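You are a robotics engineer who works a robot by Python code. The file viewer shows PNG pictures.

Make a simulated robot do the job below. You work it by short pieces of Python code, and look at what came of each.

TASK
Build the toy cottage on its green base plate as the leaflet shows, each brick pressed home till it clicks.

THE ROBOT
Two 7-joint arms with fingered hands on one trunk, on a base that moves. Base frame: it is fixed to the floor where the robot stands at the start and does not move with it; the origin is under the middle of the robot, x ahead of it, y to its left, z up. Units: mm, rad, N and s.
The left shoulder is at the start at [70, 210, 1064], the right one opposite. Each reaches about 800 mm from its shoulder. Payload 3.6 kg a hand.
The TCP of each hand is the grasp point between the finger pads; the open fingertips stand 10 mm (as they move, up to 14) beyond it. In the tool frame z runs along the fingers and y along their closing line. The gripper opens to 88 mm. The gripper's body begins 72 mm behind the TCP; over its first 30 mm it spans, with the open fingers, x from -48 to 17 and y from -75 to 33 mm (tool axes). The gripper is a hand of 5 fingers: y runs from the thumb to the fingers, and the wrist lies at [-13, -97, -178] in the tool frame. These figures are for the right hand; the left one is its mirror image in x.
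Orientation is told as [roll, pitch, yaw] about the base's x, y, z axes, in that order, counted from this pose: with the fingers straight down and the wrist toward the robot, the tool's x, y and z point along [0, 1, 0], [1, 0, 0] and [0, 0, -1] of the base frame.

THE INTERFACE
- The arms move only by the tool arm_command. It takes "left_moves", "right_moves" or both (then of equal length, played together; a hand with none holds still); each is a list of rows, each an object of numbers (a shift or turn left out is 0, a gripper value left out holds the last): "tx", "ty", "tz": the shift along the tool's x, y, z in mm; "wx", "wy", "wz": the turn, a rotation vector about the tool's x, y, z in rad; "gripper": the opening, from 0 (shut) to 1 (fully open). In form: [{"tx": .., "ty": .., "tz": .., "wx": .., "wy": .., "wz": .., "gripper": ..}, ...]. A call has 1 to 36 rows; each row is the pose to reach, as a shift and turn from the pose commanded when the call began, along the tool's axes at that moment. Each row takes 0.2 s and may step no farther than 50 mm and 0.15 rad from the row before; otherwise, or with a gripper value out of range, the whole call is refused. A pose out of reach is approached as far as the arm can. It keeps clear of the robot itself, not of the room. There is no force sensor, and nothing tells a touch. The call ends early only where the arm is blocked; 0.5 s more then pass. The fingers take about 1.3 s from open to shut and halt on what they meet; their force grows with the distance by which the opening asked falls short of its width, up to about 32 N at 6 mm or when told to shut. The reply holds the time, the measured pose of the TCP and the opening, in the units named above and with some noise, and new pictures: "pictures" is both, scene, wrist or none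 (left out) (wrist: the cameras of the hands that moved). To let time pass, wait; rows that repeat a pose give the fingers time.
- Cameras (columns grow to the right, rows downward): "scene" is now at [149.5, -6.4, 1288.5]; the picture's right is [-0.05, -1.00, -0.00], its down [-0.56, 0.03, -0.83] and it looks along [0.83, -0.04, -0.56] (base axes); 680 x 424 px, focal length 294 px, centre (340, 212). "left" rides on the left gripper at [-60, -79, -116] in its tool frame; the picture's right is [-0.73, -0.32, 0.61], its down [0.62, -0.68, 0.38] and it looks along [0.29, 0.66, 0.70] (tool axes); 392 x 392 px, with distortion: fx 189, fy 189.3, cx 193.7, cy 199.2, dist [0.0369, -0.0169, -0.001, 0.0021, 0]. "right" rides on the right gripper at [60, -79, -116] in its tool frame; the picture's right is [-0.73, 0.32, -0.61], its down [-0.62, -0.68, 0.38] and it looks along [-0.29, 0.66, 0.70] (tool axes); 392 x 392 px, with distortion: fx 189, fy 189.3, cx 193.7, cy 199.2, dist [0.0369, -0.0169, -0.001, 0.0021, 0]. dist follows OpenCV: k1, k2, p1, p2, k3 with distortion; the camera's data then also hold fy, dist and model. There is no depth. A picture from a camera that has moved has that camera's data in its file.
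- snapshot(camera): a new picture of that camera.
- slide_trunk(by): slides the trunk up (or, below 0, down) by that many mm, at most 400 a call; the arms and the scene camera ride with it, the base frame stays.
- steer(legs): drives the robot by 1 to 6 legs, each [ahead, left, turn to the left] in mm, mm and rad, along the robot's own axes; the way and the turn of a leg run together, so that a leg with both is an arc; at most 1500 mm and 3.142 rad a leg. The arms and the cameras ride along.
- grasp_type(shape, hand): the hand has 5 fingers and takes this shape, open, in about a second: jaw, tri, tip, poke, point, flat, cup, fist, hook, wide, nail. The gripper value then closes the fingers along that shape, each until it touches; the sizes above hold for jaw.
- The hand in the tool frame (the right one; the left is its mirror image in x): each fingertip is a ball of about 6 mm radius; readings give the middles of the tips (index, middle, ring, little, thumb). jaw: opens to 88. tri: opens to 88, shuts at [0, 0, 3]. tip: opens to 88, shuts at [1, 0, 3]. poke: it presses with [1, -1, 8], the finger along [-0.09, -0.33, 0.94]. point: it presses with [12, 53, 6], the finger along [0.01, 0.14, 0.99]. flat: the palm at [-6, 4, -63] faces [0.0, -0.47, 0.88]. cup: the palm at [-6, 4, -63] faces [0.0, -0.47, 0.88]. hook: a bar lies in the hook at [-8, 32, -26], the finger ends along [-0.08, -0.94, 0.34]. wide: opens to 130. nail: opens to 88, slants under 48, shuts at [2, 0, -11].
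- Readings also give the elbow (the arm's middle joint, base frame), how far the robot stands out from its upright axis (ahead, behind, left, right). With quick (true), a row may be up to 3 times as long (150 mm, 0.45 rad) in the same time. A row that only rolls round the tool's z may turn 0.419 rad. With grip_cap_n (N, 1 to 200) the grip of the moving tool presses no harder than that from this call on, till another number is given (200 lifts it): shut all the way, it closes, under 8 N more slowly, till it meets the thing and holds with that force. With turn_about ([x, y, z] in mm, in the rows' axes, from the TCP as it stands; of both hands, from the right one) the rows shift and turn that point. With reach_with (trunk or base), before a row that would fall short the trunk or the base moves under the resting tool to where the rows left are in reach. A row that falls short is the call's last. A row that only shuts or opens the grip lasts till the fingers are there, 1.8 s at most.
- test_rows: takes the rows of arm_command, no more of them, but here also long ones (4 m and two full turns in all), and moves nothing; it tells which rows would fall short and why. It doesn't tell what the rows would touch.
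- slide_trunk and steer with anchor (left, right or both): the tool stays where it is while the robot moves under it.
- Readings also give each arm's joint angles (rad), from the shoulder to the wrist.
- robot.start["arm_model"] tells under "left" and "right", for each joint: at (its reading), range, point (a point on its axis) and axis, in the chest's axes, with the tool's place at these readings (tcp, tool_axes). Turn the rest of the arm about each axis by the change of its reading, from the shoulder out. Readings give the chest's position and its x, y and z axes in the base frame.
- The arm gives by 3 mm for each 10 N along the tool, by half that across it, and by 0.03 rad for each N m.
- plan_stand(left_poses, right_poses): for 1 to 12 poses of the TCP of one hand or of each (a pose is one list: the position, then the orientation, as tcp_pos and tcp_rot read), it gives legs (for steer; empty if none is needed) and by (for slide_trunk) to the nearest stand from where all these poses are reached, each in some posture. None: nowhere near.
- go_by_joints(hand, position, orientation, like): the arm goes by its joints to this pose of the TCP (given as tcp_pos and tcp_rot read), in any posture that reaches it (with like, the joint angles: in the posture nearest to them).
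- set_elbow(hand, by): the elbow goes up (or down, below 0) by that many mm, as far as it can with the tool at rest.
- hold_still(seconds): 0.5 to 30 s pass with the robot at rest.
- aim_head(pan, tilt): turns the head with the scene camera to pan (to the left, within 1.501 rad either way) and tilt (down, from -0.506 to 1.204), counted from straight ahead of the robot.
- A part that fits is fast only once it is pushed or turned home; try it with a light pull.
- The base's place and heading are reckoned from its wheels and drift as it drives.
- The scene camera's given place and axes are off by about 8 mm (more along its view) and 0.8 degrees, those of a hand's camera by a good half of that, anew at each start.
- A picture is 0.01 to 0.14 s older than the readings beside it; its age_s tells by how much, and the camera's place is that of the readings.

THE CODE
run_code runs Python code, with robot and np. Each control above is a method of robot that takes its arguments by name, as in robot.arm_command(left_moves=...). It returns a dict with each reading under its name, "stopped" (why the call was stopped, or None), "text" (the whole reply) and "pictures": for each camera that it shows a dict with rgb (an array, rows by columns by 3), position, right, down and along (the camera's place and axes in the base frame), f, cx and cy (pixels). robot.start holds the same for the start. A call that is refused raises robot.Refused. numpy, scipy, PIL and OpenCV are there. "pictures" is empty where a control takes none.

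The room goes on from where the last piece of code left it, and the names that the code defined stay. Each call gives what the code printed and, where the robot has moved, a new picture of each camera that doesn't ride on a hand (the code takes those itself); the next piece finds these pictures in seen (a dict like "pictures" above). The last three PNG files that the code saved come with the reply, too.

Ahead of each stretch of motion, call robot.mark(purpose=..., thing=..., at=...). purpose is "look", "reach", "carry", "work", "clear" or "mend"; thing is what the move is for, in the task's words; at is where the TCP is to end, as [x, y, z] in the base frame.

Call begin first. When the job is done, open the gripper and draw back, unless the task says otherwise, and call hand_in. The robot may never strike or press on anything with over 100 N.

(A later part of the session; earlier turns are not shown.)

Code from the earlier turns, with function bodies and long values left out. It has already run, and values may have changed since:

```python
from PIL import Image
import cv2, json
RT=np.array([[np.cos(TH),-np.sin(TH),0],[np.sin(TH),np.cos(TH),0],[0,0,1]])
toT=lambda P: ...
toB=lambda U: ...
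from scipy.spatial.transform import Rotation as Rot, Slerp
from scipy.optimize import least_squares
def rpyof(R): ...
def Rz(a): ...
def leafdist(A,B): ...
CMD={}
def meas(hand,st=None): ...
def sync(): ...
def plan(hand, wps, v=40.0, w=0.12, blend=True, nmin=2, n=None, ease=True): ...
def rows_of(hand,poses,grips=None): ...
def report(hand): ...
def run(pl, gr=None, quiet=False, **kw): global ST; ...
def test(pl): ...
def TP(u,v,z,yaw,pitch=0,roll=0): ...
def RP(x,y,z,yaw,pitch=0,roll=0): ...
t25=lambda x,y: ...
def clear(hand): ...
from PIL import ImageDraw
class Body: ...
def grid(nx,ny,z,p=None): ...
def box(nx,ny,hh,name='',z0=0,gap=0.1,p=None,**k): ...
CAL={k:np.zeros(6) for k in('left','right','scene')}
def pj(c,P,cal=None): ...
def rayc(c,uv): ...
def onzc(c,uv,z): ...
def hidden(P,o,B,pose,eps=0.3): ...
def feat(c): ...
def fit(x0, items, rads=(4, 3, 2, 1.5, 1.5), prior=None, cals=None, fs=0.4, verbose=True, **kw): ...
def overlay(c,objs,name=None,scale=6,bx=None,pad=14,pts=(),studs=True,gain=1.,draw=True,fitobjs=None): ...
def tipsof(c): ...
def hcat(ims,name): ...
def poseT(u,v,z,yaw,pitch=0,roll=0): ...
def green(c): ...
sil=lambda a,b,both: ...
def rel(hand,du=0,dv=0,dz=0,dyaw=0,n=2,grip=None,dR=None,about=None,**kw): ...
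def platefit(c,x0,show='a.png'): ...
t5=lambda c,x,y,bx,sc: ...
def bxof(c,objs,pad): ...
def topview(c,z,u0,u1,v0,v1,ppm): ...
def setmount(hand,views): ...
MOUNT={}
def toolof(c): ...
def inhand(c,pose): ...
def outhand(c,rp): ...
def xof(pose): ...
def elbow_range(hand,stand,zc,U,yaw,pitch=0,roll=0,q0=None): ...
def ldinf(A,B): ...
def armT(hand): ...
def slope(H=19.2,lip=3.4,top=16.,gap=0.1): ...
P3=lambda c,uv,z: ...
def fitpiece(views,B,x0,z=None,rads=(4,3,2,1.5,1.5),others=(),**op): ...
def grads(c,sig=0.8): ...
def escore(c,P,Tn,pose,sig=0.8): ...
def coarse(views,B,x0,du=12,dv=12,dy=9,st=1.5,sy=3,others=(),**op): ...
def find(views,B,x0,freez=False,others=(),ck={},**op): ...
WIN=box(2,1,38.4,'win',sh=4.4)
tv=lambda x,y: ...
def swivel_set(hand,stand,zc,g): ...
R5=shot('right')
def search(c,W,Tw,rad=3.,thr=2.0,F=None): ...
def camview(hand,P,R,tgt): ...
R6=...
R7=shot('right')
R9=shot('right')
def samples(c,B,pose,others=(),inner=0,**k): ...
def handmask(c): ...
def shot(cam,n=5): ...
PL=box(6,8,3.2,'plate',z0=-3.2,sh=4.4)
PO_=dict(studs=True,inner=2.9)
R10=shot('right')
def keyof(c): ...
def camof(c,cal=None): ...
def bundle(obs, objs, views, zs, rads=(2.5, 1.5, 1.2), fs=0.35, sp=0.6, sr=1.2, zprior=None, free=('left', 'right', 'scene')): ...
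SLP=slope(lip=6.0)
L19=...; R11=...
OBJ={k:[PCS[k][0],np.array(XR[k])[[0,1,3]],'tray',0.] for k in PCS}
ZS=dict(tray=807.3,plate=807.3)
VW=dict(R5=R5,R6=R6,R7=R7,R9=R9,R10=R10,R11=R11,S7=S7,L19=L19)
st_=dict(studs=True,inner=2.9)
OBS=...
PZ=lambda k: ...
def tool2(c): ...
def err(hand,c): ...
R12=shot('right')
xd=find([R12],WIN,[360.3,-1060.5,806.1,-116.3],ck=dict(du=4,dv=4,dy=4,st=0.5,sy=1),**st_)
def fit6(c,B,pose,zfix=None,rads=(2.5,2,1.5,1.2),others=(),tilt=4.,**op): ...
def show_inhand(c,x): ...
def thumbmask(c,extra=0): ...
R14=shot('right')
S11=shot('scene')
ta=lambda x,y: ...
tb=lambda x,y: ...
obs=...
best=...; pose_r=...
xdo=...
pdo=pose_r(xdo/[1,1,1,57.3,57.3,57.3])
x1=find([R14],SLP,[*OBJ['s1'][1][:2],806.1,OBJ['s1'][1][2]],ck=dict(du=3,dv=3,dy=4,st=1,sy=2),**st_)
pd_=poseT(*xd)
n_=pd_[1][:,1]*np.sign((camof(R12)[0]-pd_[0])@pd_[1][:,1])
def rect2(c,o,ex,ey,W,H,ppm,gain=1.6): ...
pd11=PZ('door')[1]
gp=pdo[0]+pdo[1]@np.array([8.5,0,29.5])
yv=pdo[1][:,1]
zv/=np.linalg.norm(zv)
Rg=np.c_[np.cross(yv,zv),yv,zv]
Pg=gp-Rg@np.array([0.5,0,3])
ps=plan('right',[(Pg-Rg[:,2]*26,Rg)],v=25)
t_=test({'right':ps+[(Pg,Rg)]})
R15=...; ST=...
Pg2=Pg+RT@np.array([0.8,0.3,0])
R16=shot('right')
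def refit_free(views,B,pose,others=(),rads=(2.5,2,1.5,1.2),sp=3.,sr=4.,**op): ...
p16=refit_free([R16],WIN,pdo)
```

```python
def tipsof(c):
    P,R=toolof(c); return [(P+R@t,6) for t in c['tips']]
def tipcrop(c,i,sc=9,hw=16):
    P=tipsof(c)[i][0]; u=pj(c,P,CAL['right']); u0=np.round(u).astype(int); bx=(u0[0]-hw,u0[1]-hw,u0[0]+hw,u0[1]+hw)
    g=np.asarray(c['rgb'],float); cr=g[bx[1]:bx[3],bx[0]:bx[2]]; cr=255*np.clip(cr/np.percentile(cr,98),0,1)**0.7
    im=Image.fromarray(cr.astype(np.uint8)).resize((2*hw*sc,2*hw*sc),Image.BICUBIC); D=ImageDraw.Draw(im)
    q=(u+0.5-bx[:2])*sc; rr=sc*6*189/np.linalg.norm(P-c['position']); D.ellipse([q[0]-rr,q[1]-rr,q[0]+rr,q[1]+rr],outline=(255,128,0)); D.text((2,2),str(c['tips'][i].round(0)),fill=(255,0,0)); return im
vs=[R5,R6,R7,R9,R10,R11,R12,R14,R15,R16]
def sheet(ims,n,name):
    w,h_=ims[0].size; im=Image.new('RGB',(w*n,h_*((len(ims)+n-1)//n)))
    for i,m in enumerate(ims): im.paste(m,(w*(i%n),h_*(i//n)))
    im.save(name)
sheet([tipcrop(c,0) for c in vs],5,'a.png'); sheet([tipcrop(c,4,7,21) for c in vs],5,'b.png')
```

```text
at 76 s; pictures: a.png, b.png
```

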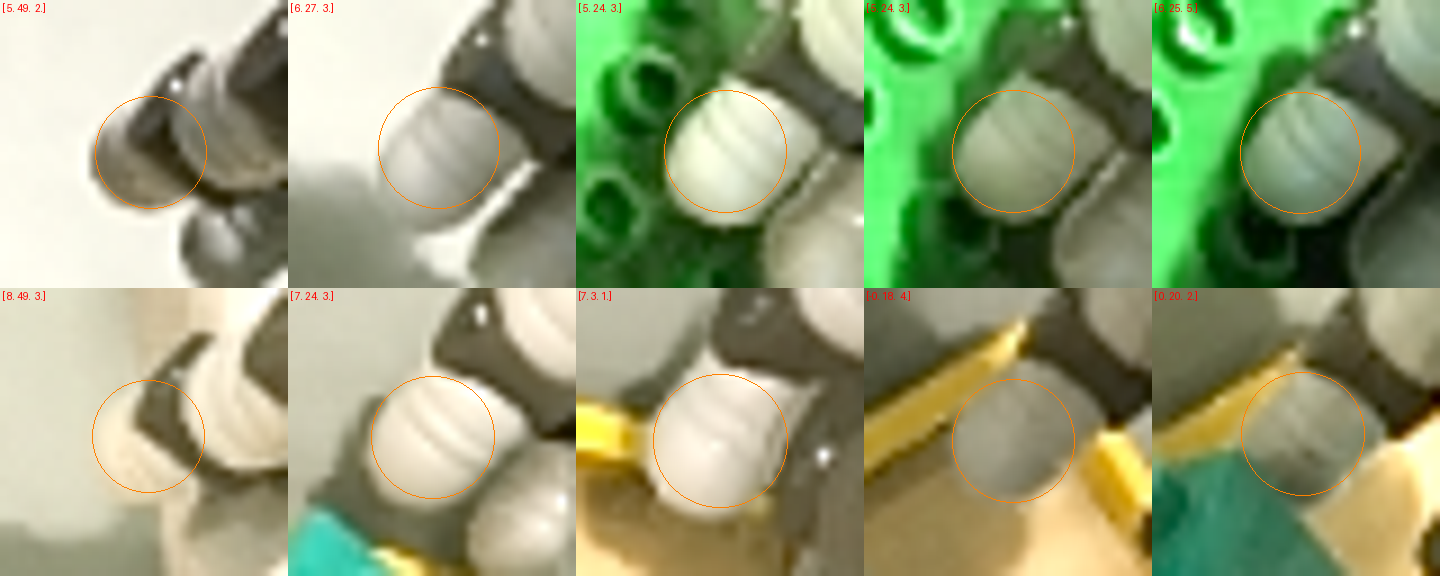

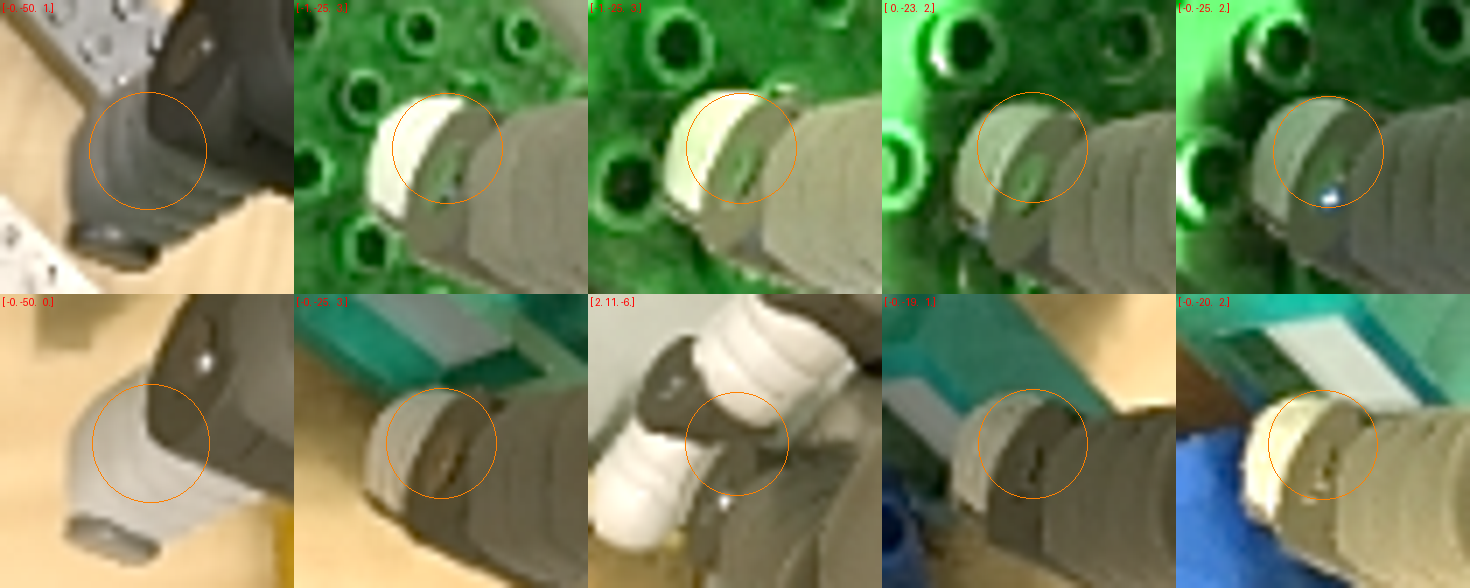

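```python
P,R=CMD['right']; P2=P+R@np.array([0,0,2.0])
run({'right':[(P2,R),(P2,R),(P2,R)]},{'right':[None,0.21,0.135]},grip_cap_n=8)
R17=shot('right'); R17['m2']=thumbmask(R17,1); print(err('right',R17),ST['right_fingertips'])
p17=refit_free([R17],WIN,pdo,sp=1.); print('tips in door',np.array([(t-p17[0])@p17[1] for t,_ in tipsof(R17)])[[0,4]])
overlay(R17,[(WIN,p17)],'a.png',10,gain=1.7,pad=25,pts=tipsof(R17))
```

```text
right T [  372.15 -1005.69   839.2 ] rpy [ -0.17  -6.82 -65.9 ] meas-cmd [0.33 0.75 0.6 ] [-0.2   0.1   0.12] open 14.4 elbowT [  33. -907. 1110.] q [ 1.09  0.93 -1.41  0.92  0.65 -1.11  1.62] stopped None
[-0.69  0.57  0.61] [[0.8, 9.3, 1.5], [-6.9, -3.4, -48.0], [-21.0, -5.4, -53.3], [-31.2, -6.2, -58.7], [-0.4, -9.6, 0.7]]
edges n/median/inl [(60, 0.4, 0.73)]
shift [ 0.33 -0.88  1.16] turn [-1.26  2.14  0.12]
tips in door [[  8.99   7.58  28.72]
 [ 10.02 -11.32  27.81]]
at 78 s; pictures: scene, a.png
```

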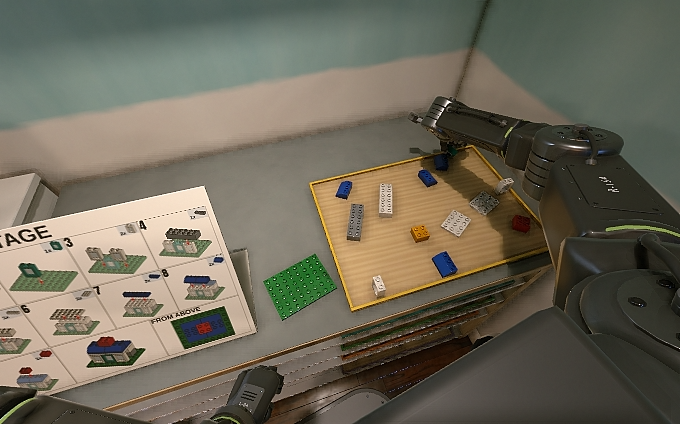

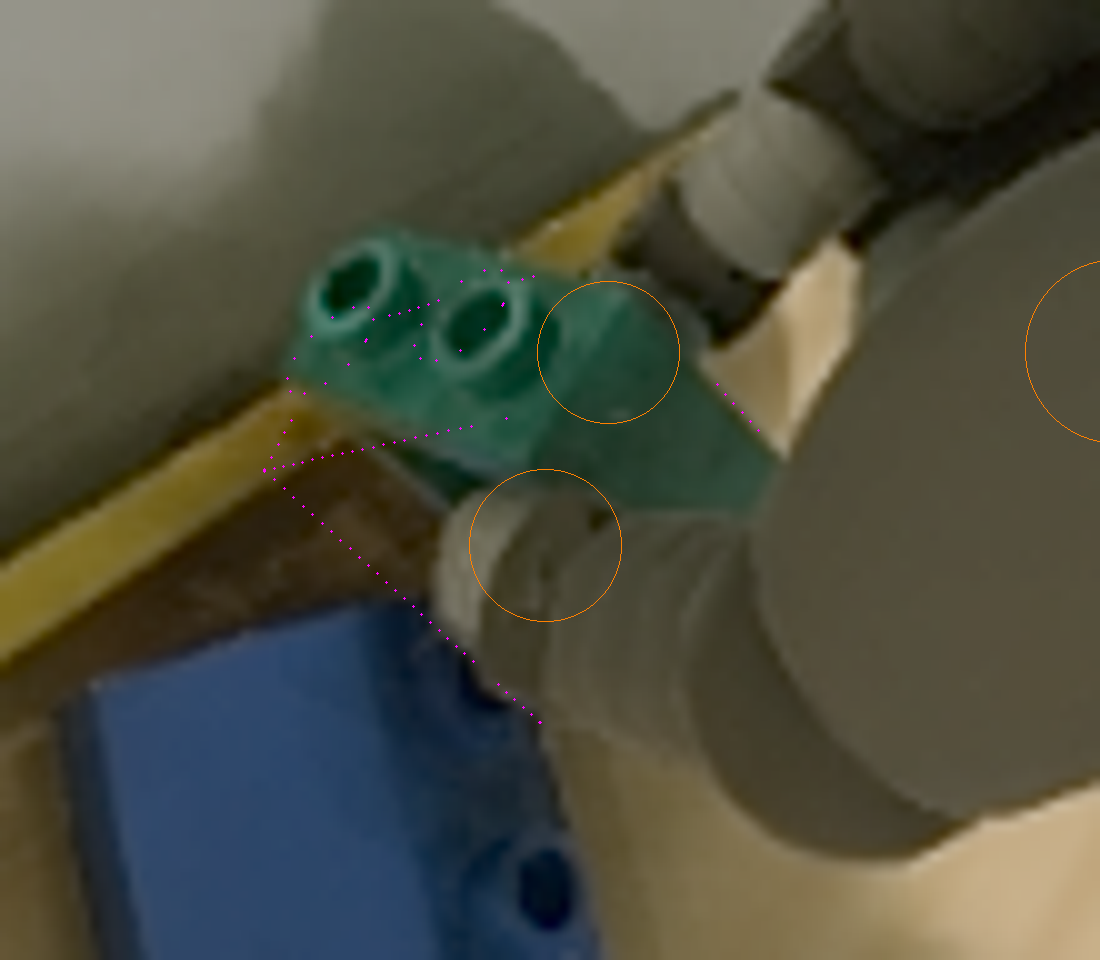

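```python
bx=bxof(R17,[(WIN,p17)],25); tq=lambda x,y:(bx[0]+x/10-.5,bx[1]+y/10-.5)
S12=shot('scene')
def pnp(obs,pose,prior=None):
    t0_,R0_=pose; mk=lambda x:(t0_+x[:3],Rot.from_rotvec(x[3:],degrees=True).as_matrix()@R0_)
    def f(x):
        t,R=mk(x); return np.r_[np.concatenate([pj(c,t+R@np.array(p,float))-u for c,p,u in obs]),(prior(t,R) if prior else [])]
    r_=least_squares(f,np.zeros(6)); print('pnp',r_.fun.round(1)); return mk(r_.x)
p17=pnp([(R17,(-8,0,42.8),tq(350,288)),(R17,(8,0,42.8),tq(479,322)),(R17,(-16,-8,38.4),tq(283,368)),(R17,(16,-8,38.4),tq(527,468)),(R17,(16,8,38.4),tq(630,290)),(R17,(16,8,0),tq(830,520))],pdo)
p17=refit_free([R17],WIN,p17,sp=2,**st_)
print(toT(p17[0]),'\n',RT.T@p17[1]); print('in hand',inhand(R17,p17)); print('tips in door',np.array([(t-p17[0])@p17[1] for t,_ in tipsof(R17)])[[0,4]]); print(toT(WIN.V@p17[1].T+p17[0])[:,2])
R17['mask']=R17['m2']
hcat([overlay(R17,[(WIN,p17)],None,9,gain=1.7,pad=18,pts=tipsof(R17)),overlay(S12,[(WIN,p17)],None,600,gain=1.7,pad=12)],'a.png')
```

```text
pnp [ 0.5 -0.2  0.1  0.3 -0.5  0.2 -0.1 -0.4 -0.1  0.2  0.2 -0.1]
edges n/median/inl [(110, 0.15, 0.88)]
shift [0.53 0.55 2.16] turn [-1.23  0.8   1.38]
[  355.27 -1028.97   819.67] 
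 [[-0.52  0.42  0.74]
 [ 0.22 -0.78  0.59]
 [ 0.83  0.47  0.32]]
in hand (array([-22.81,  12.44,  21.25]), array([[-0.39,  0.07,  0.92],
       [-0.31,  0.93, -0.2 ],
       [-0.87, -0.36, -0.34]]))
tips in door [[  8.86   5.74  29.09]
 [ 15.84 -11.64  32.  ]]
[802.85 814.95 810.25 822.35 829.09 841.2  836.49 848.6 ]
at 78 s; pictures: a.png
```

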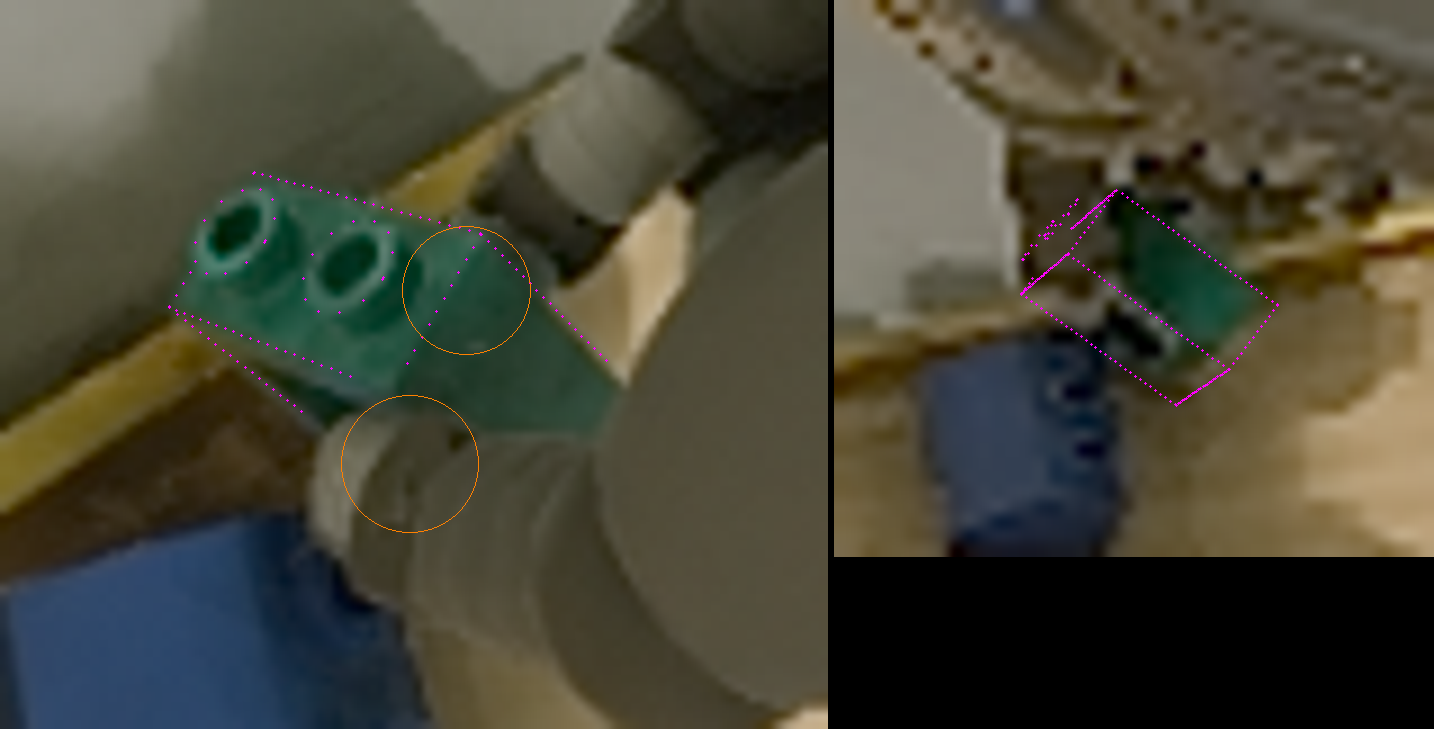

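```python
rp17=inhand(R17,p17)
rel('right',-1,0,9,n=3)
R18=shot('right'); R18['m2']=thumbmask(R18,1); R18['mask']=R18['m2']; S13=shot('scene'); print(ST['right_fingertips'])
p18=refit_free([R18],WIN,outhand(R18,rp17),sp=2,**st_)
hcat([overlay(R18,[(WIN,p18)],None,9,gain=1.7,pad=18,pts=tipsof(R18)),overlay(S13,[(WIN,p18)],None,600,gain=1.7,pad=12)],'a.png')
```

```text
right T [  371.1  -1006.06   847.2 ] rpy [ -0.17  -6.82 -65.9 ] meas-cmd [ 0.28  0.38 -0.4 ] [-0.2   0.1   0.12] open 13.9 elbowT [  32. -910. 1114.] q [ 1.1   0.94 -1.4   0.95  0.65 -1.13  1.61] stopped None
[[0.8, 9.3, 1.5], [-6.9, -2.3, -48.8], [-20.6, -4.4, -55.3], [-30.2, -4.5, -59.2], [-0.4, -9.6, 0.7]]
edges n/median/inl [(111, 0.13, 0.94)]
shift [-0.43  1.18  1.41] turn [-1.09 -0.21 -1.13]
at 79 s; pictures: scene, a.png
```

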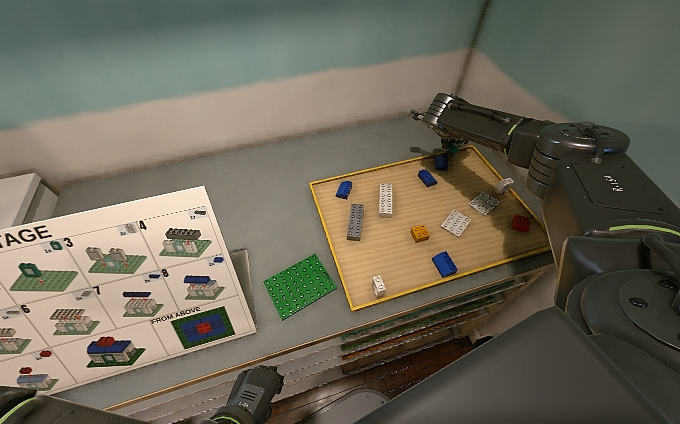

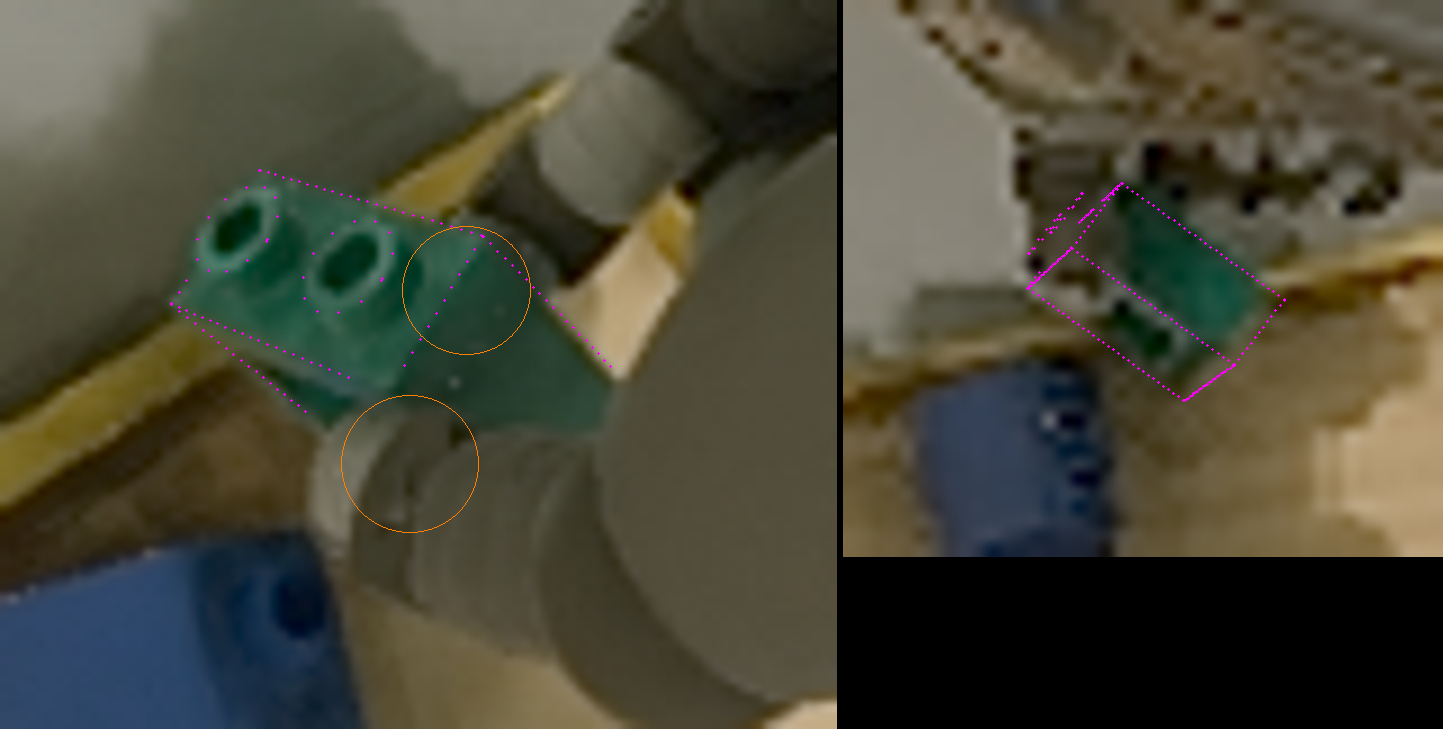

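```python
t18,Rr18=inhand(R18,p18); t18=t18-3.0*(t18-MOUNT['right'][0])/np.linalg.norm(t18-MOUNT['right'][0]); rpd=(t18,Rr18); print(rpd)
def hand_for(pose,rp):
    R=pose[1]@rp[1].T; return pose[0]-R@rp[0],R
def doorpose(u,v,z,azy,lean): return toB([u,v,z]),RT@Rz(np.radians(azy-90))@Rot.from_euler('y',-lean,degrees=True).as_matrix()
for azy in (14,0,-15):
    Ph,Rh=hand_for(doorpose(290,-505,802.7+2.8+15,azy,10),rpd)
    print(azy,toT(Ph),'wrist',toT(Ph+Rh@[-13,-97,-178]),'knuckle',toT(Ph+Rh@[-48,20,-60]),'cam',toT(Ph+Rh@[60,-79,-116]))
    mid=Slerp([0,1],Rot.from_matrix([CMD['right'][1],Rh]))
    ps=plan('right',[(toB([360,-985,895]),mid(0.05).as_matrix()),(toB([305,-600,915]),mid(0.85).as_matrix()),(Ph+[0,0,25],Rh),(Ph,Rh)],v=40,w=0.11); print(len(ps))
    test({'right':ps+[(Ph-[0,0,18],Rh)]})
```

```text
(array([-21.37,   9.89,  17.46]), array([[-0.38,  0.05,  0.92],
       [-0.33,  0.92, -0.19],
       [-0.86, -0.38, -0.33]]))
14 [ 289.86 -510.54  849.29] wrist [ 310.06 -687.48  946.98] knuckle [ 343.69 -566.49  832.67] cam [ 284.5  -597.58  974.56]
20
every row is in reach
right fingertips at the last pose, as now bent (base frame): [[922.0, -307.0, 828.0], [968.0, -325.0, 848.0], [978.0, -333.0, 840.0], [986.0, -337.0, 833.0], [919.0, -325.0, 832.0]]
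0 [ 288.53 -510.34  849.29] wrist [ 265.31 -686.92  946.98] knuckle [ 327.22 -577.65  832.67] cam [ 262.27 -593.5   974.56]
18
every row is in reach
right fingertips at the last pose, as now bent (base frame): [[923.0, -308.0, 828.0], [963.0, -336.0, 848.0], [971.0, -347.0, 840.0], [978.0, -352.0, 833.0], [916.0, -325.0, 832.0]]
-15 [ 287.19 -509.78  849.29] wrist [ 219.07 -674.33  946.98] knuckle [ 307.15 -584.81  832.67] cam [ 240.31 -583.3   974.56]
17
every row is in reach
right fingertips at the last pose, as now bent (base frame): [[924.0, -309.0, 828.0], [955.0, -347.0, 848.0], [960.0, -359.0, 840.0], [965.0, -366.0, 833.0], [913.0, -324.0, 832.0]]
at 79 s; pictures: scene
```

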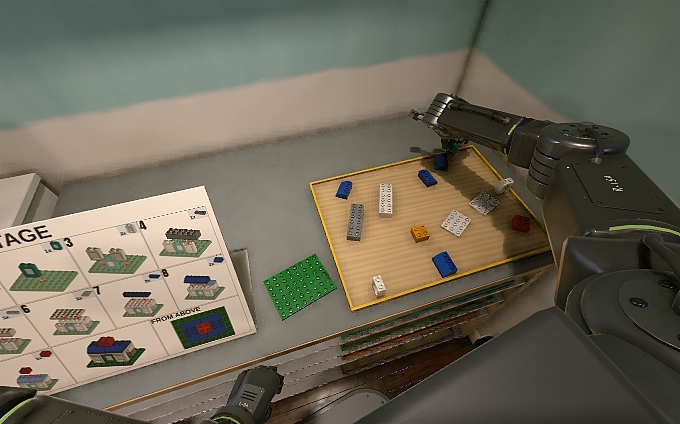

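```python
Ph,Rh=hand_for(doorpose(280,-495,802.7+2.8+15,8,10),rpd)
mid=Slerp([0,1],Rot.from_matrix([CMD['right'][1],Rh]))
ps=plan('right',[(toB([360,-985,895]),mid(0.05).as_matrix()),(toB([300,-600,915]),mid(0.85).as_matrix()),(Ph+[0,0,25],Rh),(Ph,Rh)],v=40,w=0.11)
robot.mark(purpose='mend',thing='door',at=Ph.tolist())
run({'right':ps}); clear('right')
R19=shot('right'); R19['m2']=thumbmask(R19,1); R19['mask']=R19['m2']; S14=shot('scene'); L20=shot('left')
p19=outhand(R19,rpd)
hcat([overlay(c,[(WIN,p19)],None,480,gain=1.7,pad=pd) for c,pd in ((R19,18),(S14,12),(L20,12))],'a.png')
```

```text
right T [ 281.61 -500.27  848.2 ] rpy [60.39 13.92 25.83] meas-cmd [ 2.33  0.22 -1.09] [-0.01 -0.07  0.2 ] open 13.9 elbowT [  42. -826. 1027.] q [ 0.79  0.59 -1.07  1.2   1.97 -0.77  0.17] stopped None
fk err [-2.31 -0.69  0.82] elbow [  43. -828. 1024.] wrist [ 281. -677.  947.] forearm-leaflet 279 upper 420
at 84 s; pictures: scene, a.png
```

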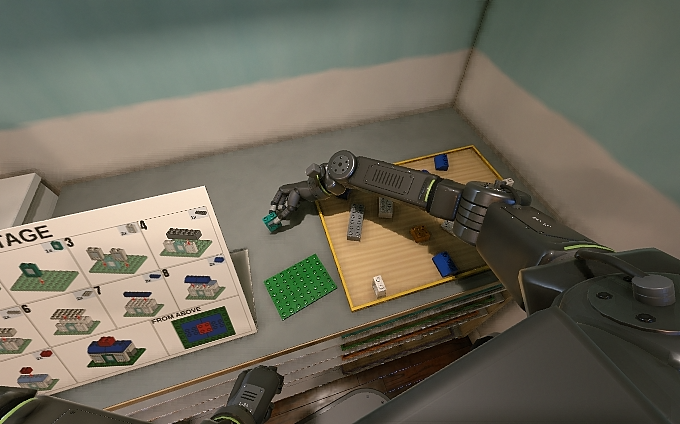

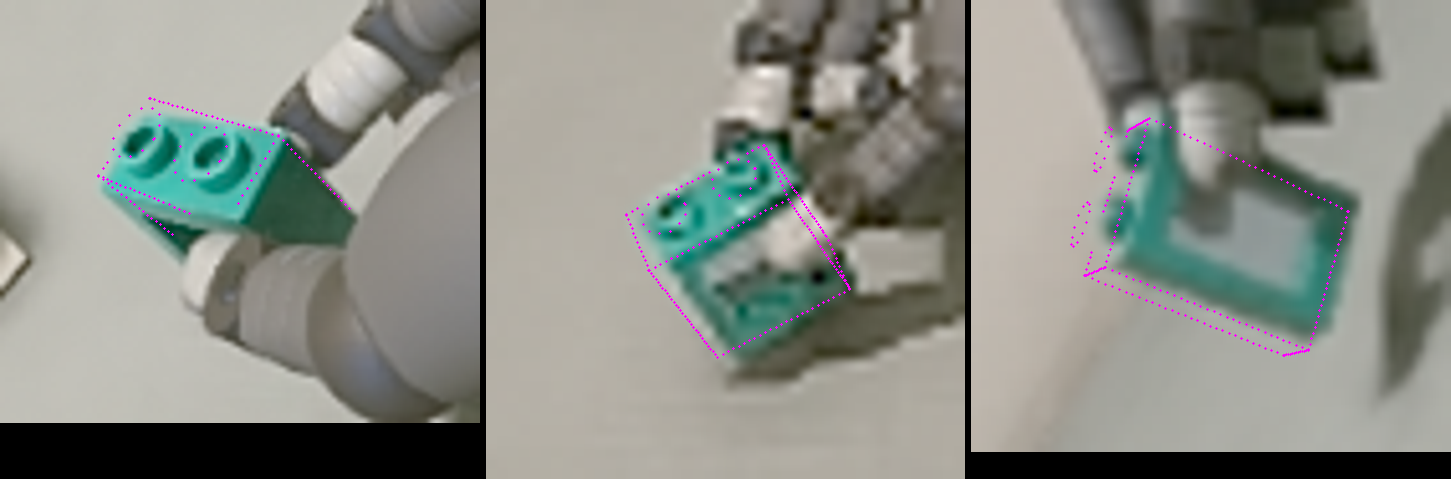

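```python
def gridcrop(c,bx,sc,gain=1.4,stp=10):
    g=np.clip(255*(np.asarray(c['rgb'],float)/255)**(1/gain),0,255).astype(np.uint8)
    im=Image.fromarray(g).crop(bx).resize(((bx[2]-bx[0])*sc,(bx[3]-bx[1])*sc),Image.BICUBIC); return im
gridcrop(L19,(115,0,235,85),12).save('a.png'); gridcrop(L19,(100,75,190,170),12).save('b.png')
```

```text
at 84 s; pictures: a.png, b.png
```

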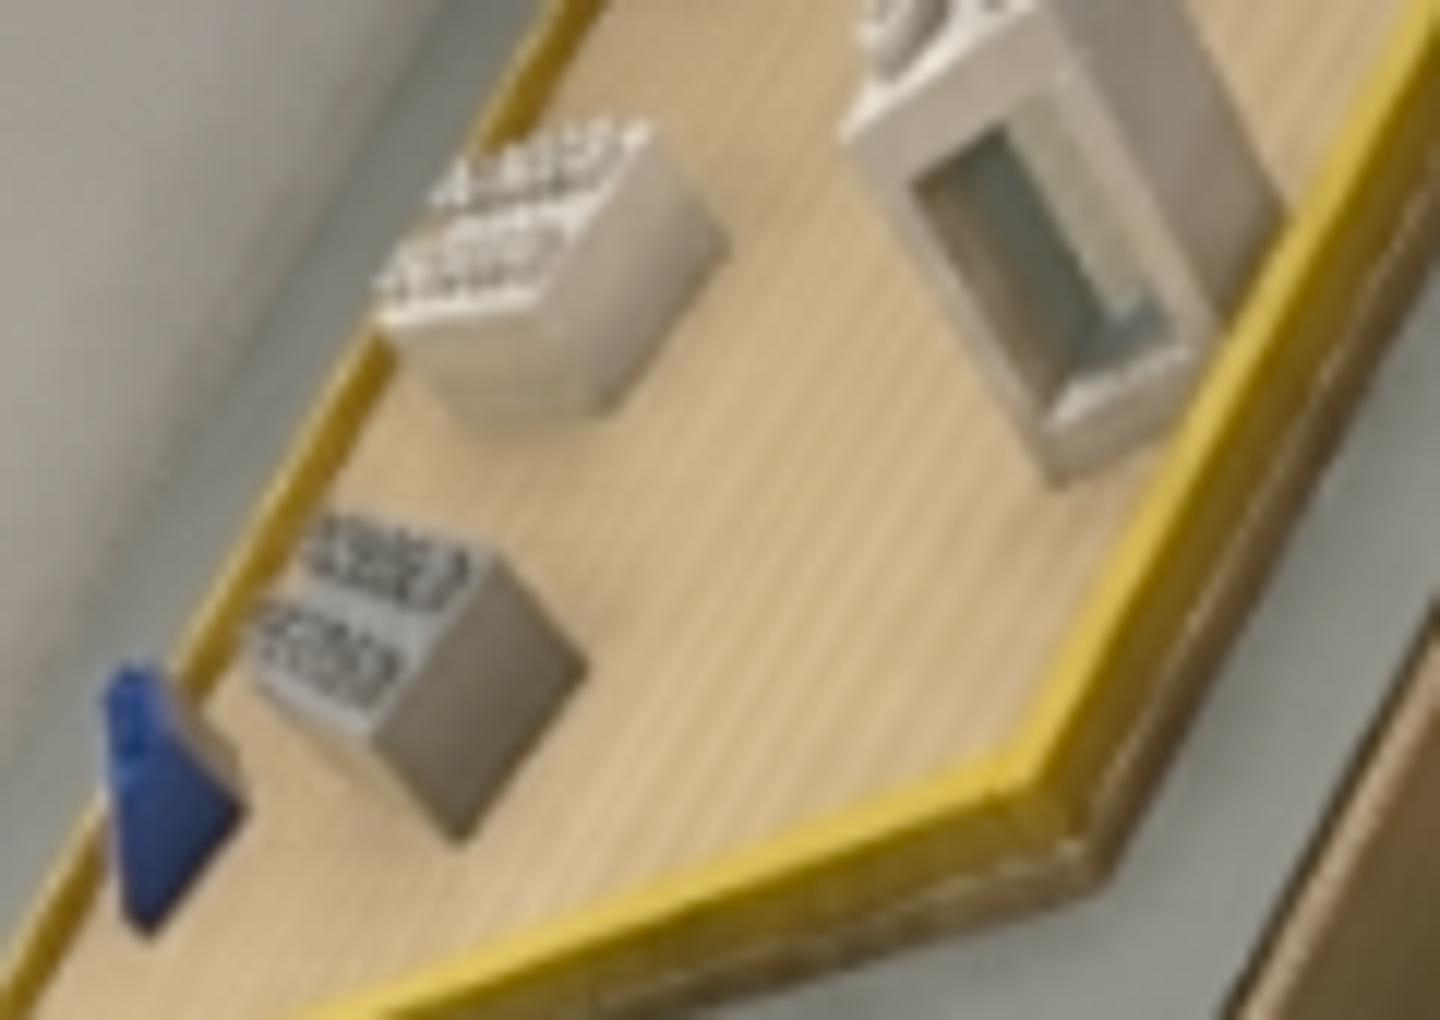

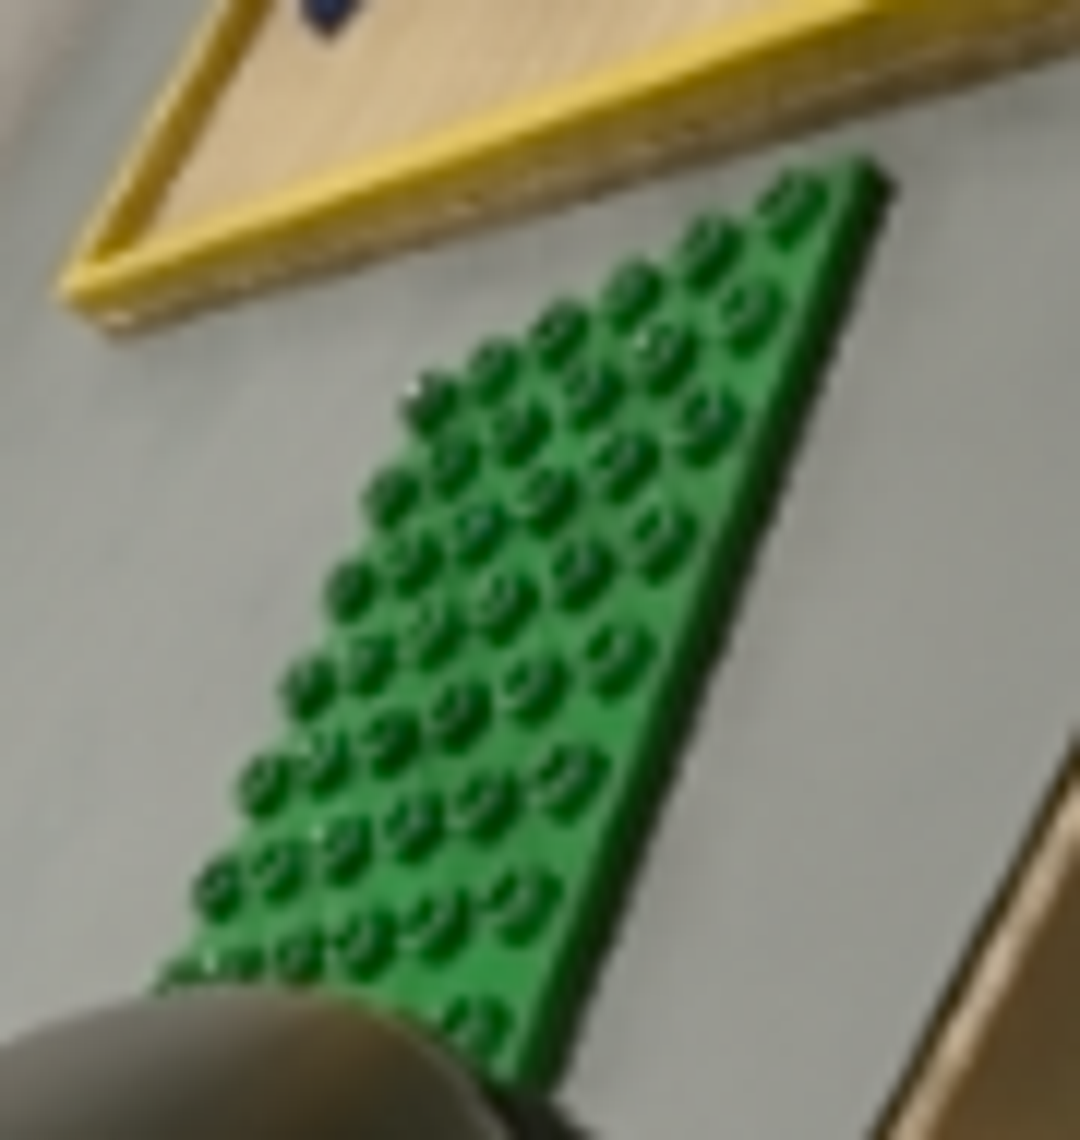

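```python
A=lambda x,y:(115+x/12-.5,y/12-.5); B_=lambda x,y:(100+x/12-.5,75+y/12-.5)
pts=[('win1',(16,8,0),A(1057,488)),('win1',(16,8,38.4),A(843,135)),('grey',(-48,-16,19.2),A(497,551)),('grey',(-48,-16,0),A(590,668)),('grey',(-48,16,0),A(459,846)),('grey',(-48,16,19.2),A(365,741)),('grey',(48,16,19.2),A(243,668)),('white',(-48,-16,19.2),A(652,125)),('white',(-48,-16,0),A(731,245)),('white',(-48,16,0),A(610,415)),('white',(-48,16,19.2),A(535,303)),('white',(48,16,19.2),A(378,322)),('s3',(-24,-16,0),A(246,808)),('s3',(-24,16,0),A(148,941)),('plC',(-48,-64,0),B_(862,155))]
for p_,u_ in [((-40,-56),(793,207)),((-40,-40),(750,317)),((-40,-24),(709,425)),((-40,-8),(663,541)),((-40,8),(617,658)),((-40,24),(571,781)),((-40,40),(523,905)),((40,-56),(430,405)),((40,-40),(392,497)),((40,-24),(351,591)),((40,-8),(310,688)),((40,8),(266,787)),((40,24),(221,889))]: pts.append(('plC',(*p_,2.2),B_(*u_)))
def f(x):
    out=[]
    for k,p_,u_ in pts:
        t,R=PZ(k)[1]; out.append(pj(L19,t+R@np.array(p_,float)+[0,0,0 if k=='plC' else x[6]],x[:6])-u_)
    return np.r_[np.concatenate(out)/0.4,x[:6]/np.r_[[3]*3,[7]*3]]
r_=least_squares(f,np.zeros(7)); print(r_.x); print((r_.fun[:-6].reshape(-1,2)*0.4).round(1).tolist())
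```

```text
[ 0.08  0.65 -6.44  1.85  8.32  7.32  0.54]
[[-0.2, 0.4], [-0.0, 0.2], [0.7, -1.1], [0.9, -0.6], [0.5, -0.1], [0.1, -0.8], [-0.3, -0.2], [0.2, -0.4], [0.3, -0.0], [0.1, 0.3], [-0.6, -0.1], [-0.3, 0.2], [0.3, 0.7], [-0.2, 0.7], [0.2, -0.3], [-0.4, 0.6], [-0.2, 0.2], [-0.3, 0.3], [-0.1, -0.0], [0.1, -0.1], [0.1, -0.4], [0.1, -0.5], [-0.3, 0.5], [-0.3, 0.4], [-0.2, 0.3], [-0.1, 0.2], [0.0, 0.1], [0.2, -0.1]]
at 84 s; pictures: none, as the robot has not moved
```

```python
CAL['left']=r_.x[:6].copy(); ZS['tray']+=0.4
VW['R12']=R12
OBS2=[o for o in OBS if o[:2]!=('L19','win1')]+[('R12','door',st_)]
bundle(OBS2,OBJ,VW,ZS,rads=(1.5,1.2))
L20['key']='L19'; S14['key']='S7'
p19=refit_free([R19,S14,L20],WIN,(p19[0]+RT@np.array([0,-1.5,-2]),p19[1]),rads=(3,2.5,2,1.5,1.2),sp=4,sr=6)
print(xof(p19),inhand(R19,p19)[0]); print('lowest corners',np.sort((WIN.V@p19[1].T+p19[0])[:,2])[:4])
hcat([overlay(c,[(WIN,p19)],None,480,gain=1.7,pad=pd) for c,pd in ((R19,10),(S14,8),(L20,8))],'a.png')
overlay(L19,[PZ(k) for k in ('plC','win1','grey','white','s3')],'b.png',6,gain=1.4,pad=6)
```

```text
left [ 2.   -0.48 -3.71  0.82  4.85  6.56] sd [1.61 1.36 1.91 2.18 2.14 2.04]
right [-0.8   3.27  0.21 -3.   -0.3  -8.87] sd [1.42 1.08 1.55 1.76 1.62 1.65]
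scene [-0.8  -5.71  2.3  -8.68 -9.42  9.43] sd [1.66 2.08 1.89 2.54 2.37 1.7 ]
{'R5': [0.4, -0.1, -0.6, -0.6, 0.9, 0.9], 'R6': [-0.3, -0.4, 1.1, 1.1, -0.5, -0.8], 'R7': [-0.1, -0.3, -0.6, 0.3, -0.2, -0.2], 'R9': [-0.3, 0.2, 0.3, -0.2, -0.2, -0.1], 'R10': [-0.2, 0.5, 0.0, -0.3, -0.1, -0.0], 'R11': [0.3, 0.6, -0.1, -0.8, 0.2, -0.1], 'S7': [-0.0, -0.1, 0.0, -0.1, -0.1, 0.1], 'L19': [0.1, -0.0, -0.1, 0.0, 0.1, 0.2], 'R12': [0.1, -0.4, -0.2, 0.4, -0.1, 0.1]}
{'tray': np.float64(804.4871194591223), 'plate': np.float64(804.8792324885285)}
[('R6', 'plA', 0.17), ('R7', 'plA', 0.25), ('R9', 'plB', 0.22), ('R10', 'plC', 0.24), ('R5', 'plA', 0.35), ('S7', 'plA', 0.22), ('L19', 'plC', 0.13), ('R11', 'door', 0.12), ('R11', 's1', 0.25), ('R6', 's3', 0.2), ('R5', 'win1', 0.21), ('R5', 'grey', 0.26), ('R5', 'white', 0.25), ('R5', 'orange', 0.16), ('R5', 's4', 0.2), ('S7', 'door', 0.2), ('S7', 's1', 0.25), ('S7', 's2', 0.12), ('S7', 's3', 0.28), ('S7', 'white', 0.24), ('S7', 'grey', 0.21), ('S7', 'orange', 0.08), ('S7', 's4', 0.16), ('S7', 'win1', 0.22), ('S7', 'win2', 0.13), ('S7', 'pl1', 0.24), ('S7', 'pl2', 0.13), ('S7', 'red', 0.15), ('L19', 'grey', 0.2), ('L19', 'white', 0.15), ('L19', 's3', 0.13), ('R12', 'door', 0.15)]
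edges n/median/inl [(43, 0.19, 0.79), (116, 0.31, 0.72), (114, 0.25, 0.86)]
shift [-2.24 -2.39  0.27] turn [-0.54  4.77  4.21]
[ 278.27 -497.55  819.02  -76.72   -9.56   -4.73] [-24.85   6.7   16.53]
lowest corners [815.74 817.02 821.02 822.3 ]
at 84 s; pictures: a.png, b.png
```

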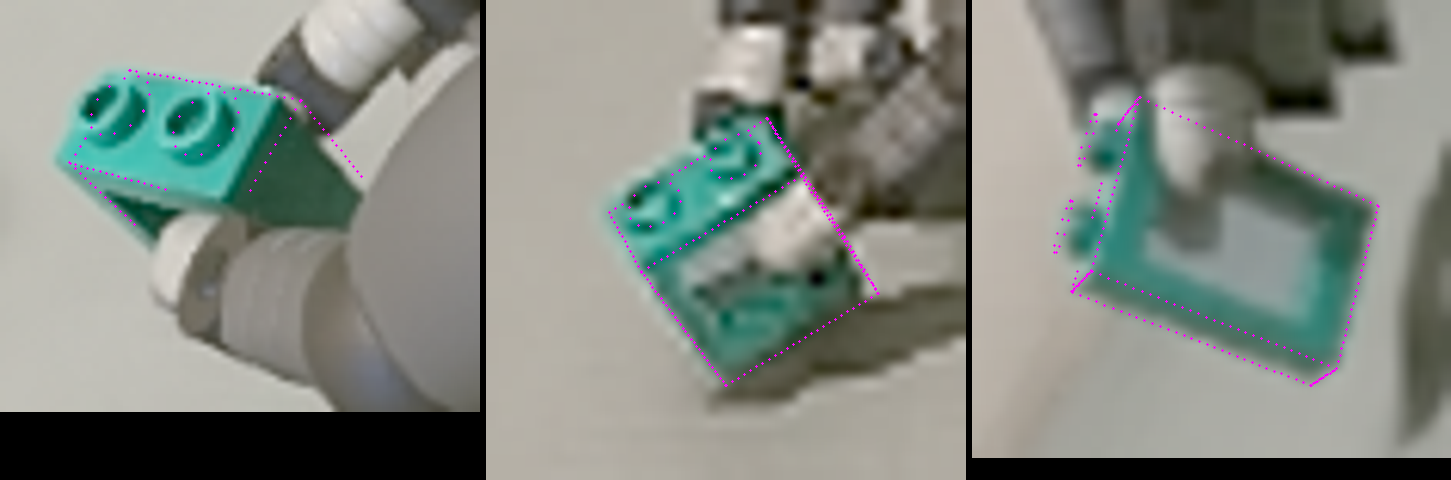

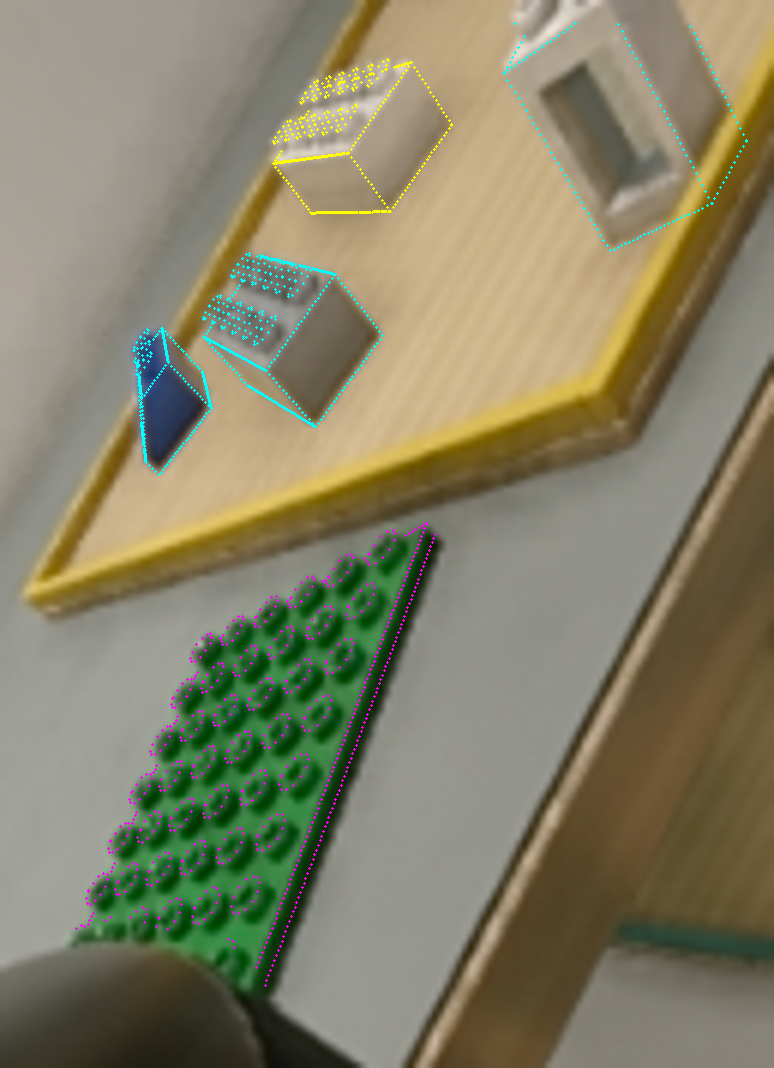

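```python
def mkplate(t=4.8,sh=3.6,gap=0.1,sr=4.7): return box(6,8,t,'plate',z0=-t,sh=sh,gap=gap,sr=sr)
def studstack(c,pose,B,idx,ppm=30,hw=9,z=0):
    # mean picture of the studs, rectified on height z and turned so that the camera lies to the bottom
    acc=[];els=[]
    for i in idx:
        q=pose[0]+pose[1]@(B.studs[i]+[0,0,z]); d=camof(c)[0]-q; e=d.copy(); e[2]=0; els.append(np.linalg.norm(e)/d[2]); e/=np.linalg.norm(e); ex=np.cross([0,0,1],e)
        acc.append(np.asarray(rect2(c,q-hw*ex-hw*e,ex,e,2*hw,2*hw,ppm,gain=1.2),float))
    return Image.fromarray(np.mean(acc,0).astype(np.uint8)),np.mean(els)
pB=poseT(*fitpiece([R9],PL,[*OBJ['plB'][1][:2],ZS['plate'],OBJ['plB'][1][2],0,0],rads=(1.5,1.2),**PO_))
ims=[]
for idx in ([23,31,30,22,39,38],[15,14,13,21],[47,46,45]):
    im,tn=studstack(R9,pB,PL,idx,z=4.4,ppm=25); print('tan',tn); D=ImageDraw.Draw(im)
    for r_ in (2.9,4.7): D.ellipse([225-r_*25,225-r_*25,225+r_*25,225+r_*25],outline=(255,0,255))
    D.arc([225-4.7*25,225-4.7*25+4.4*tn*25,225+4.7*25,225+4.7*25+4.4*tn*25],0,180,fill=(0,255,255)); ims.append(im)
hcat(ims,'a.png')
overlay(R9,[(mkplate(4.8,4.4),pB)],'b.png',14,bx=(58,130,165,235),gain=1.3)
```

```text
edges n/median/inl [(976, 0.22, 0.83)]
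tan 0.8608807576048975
tan 0.6319753717354654
tan 1.114456426407046
at 84 s; pictures: a.png, b.png
```

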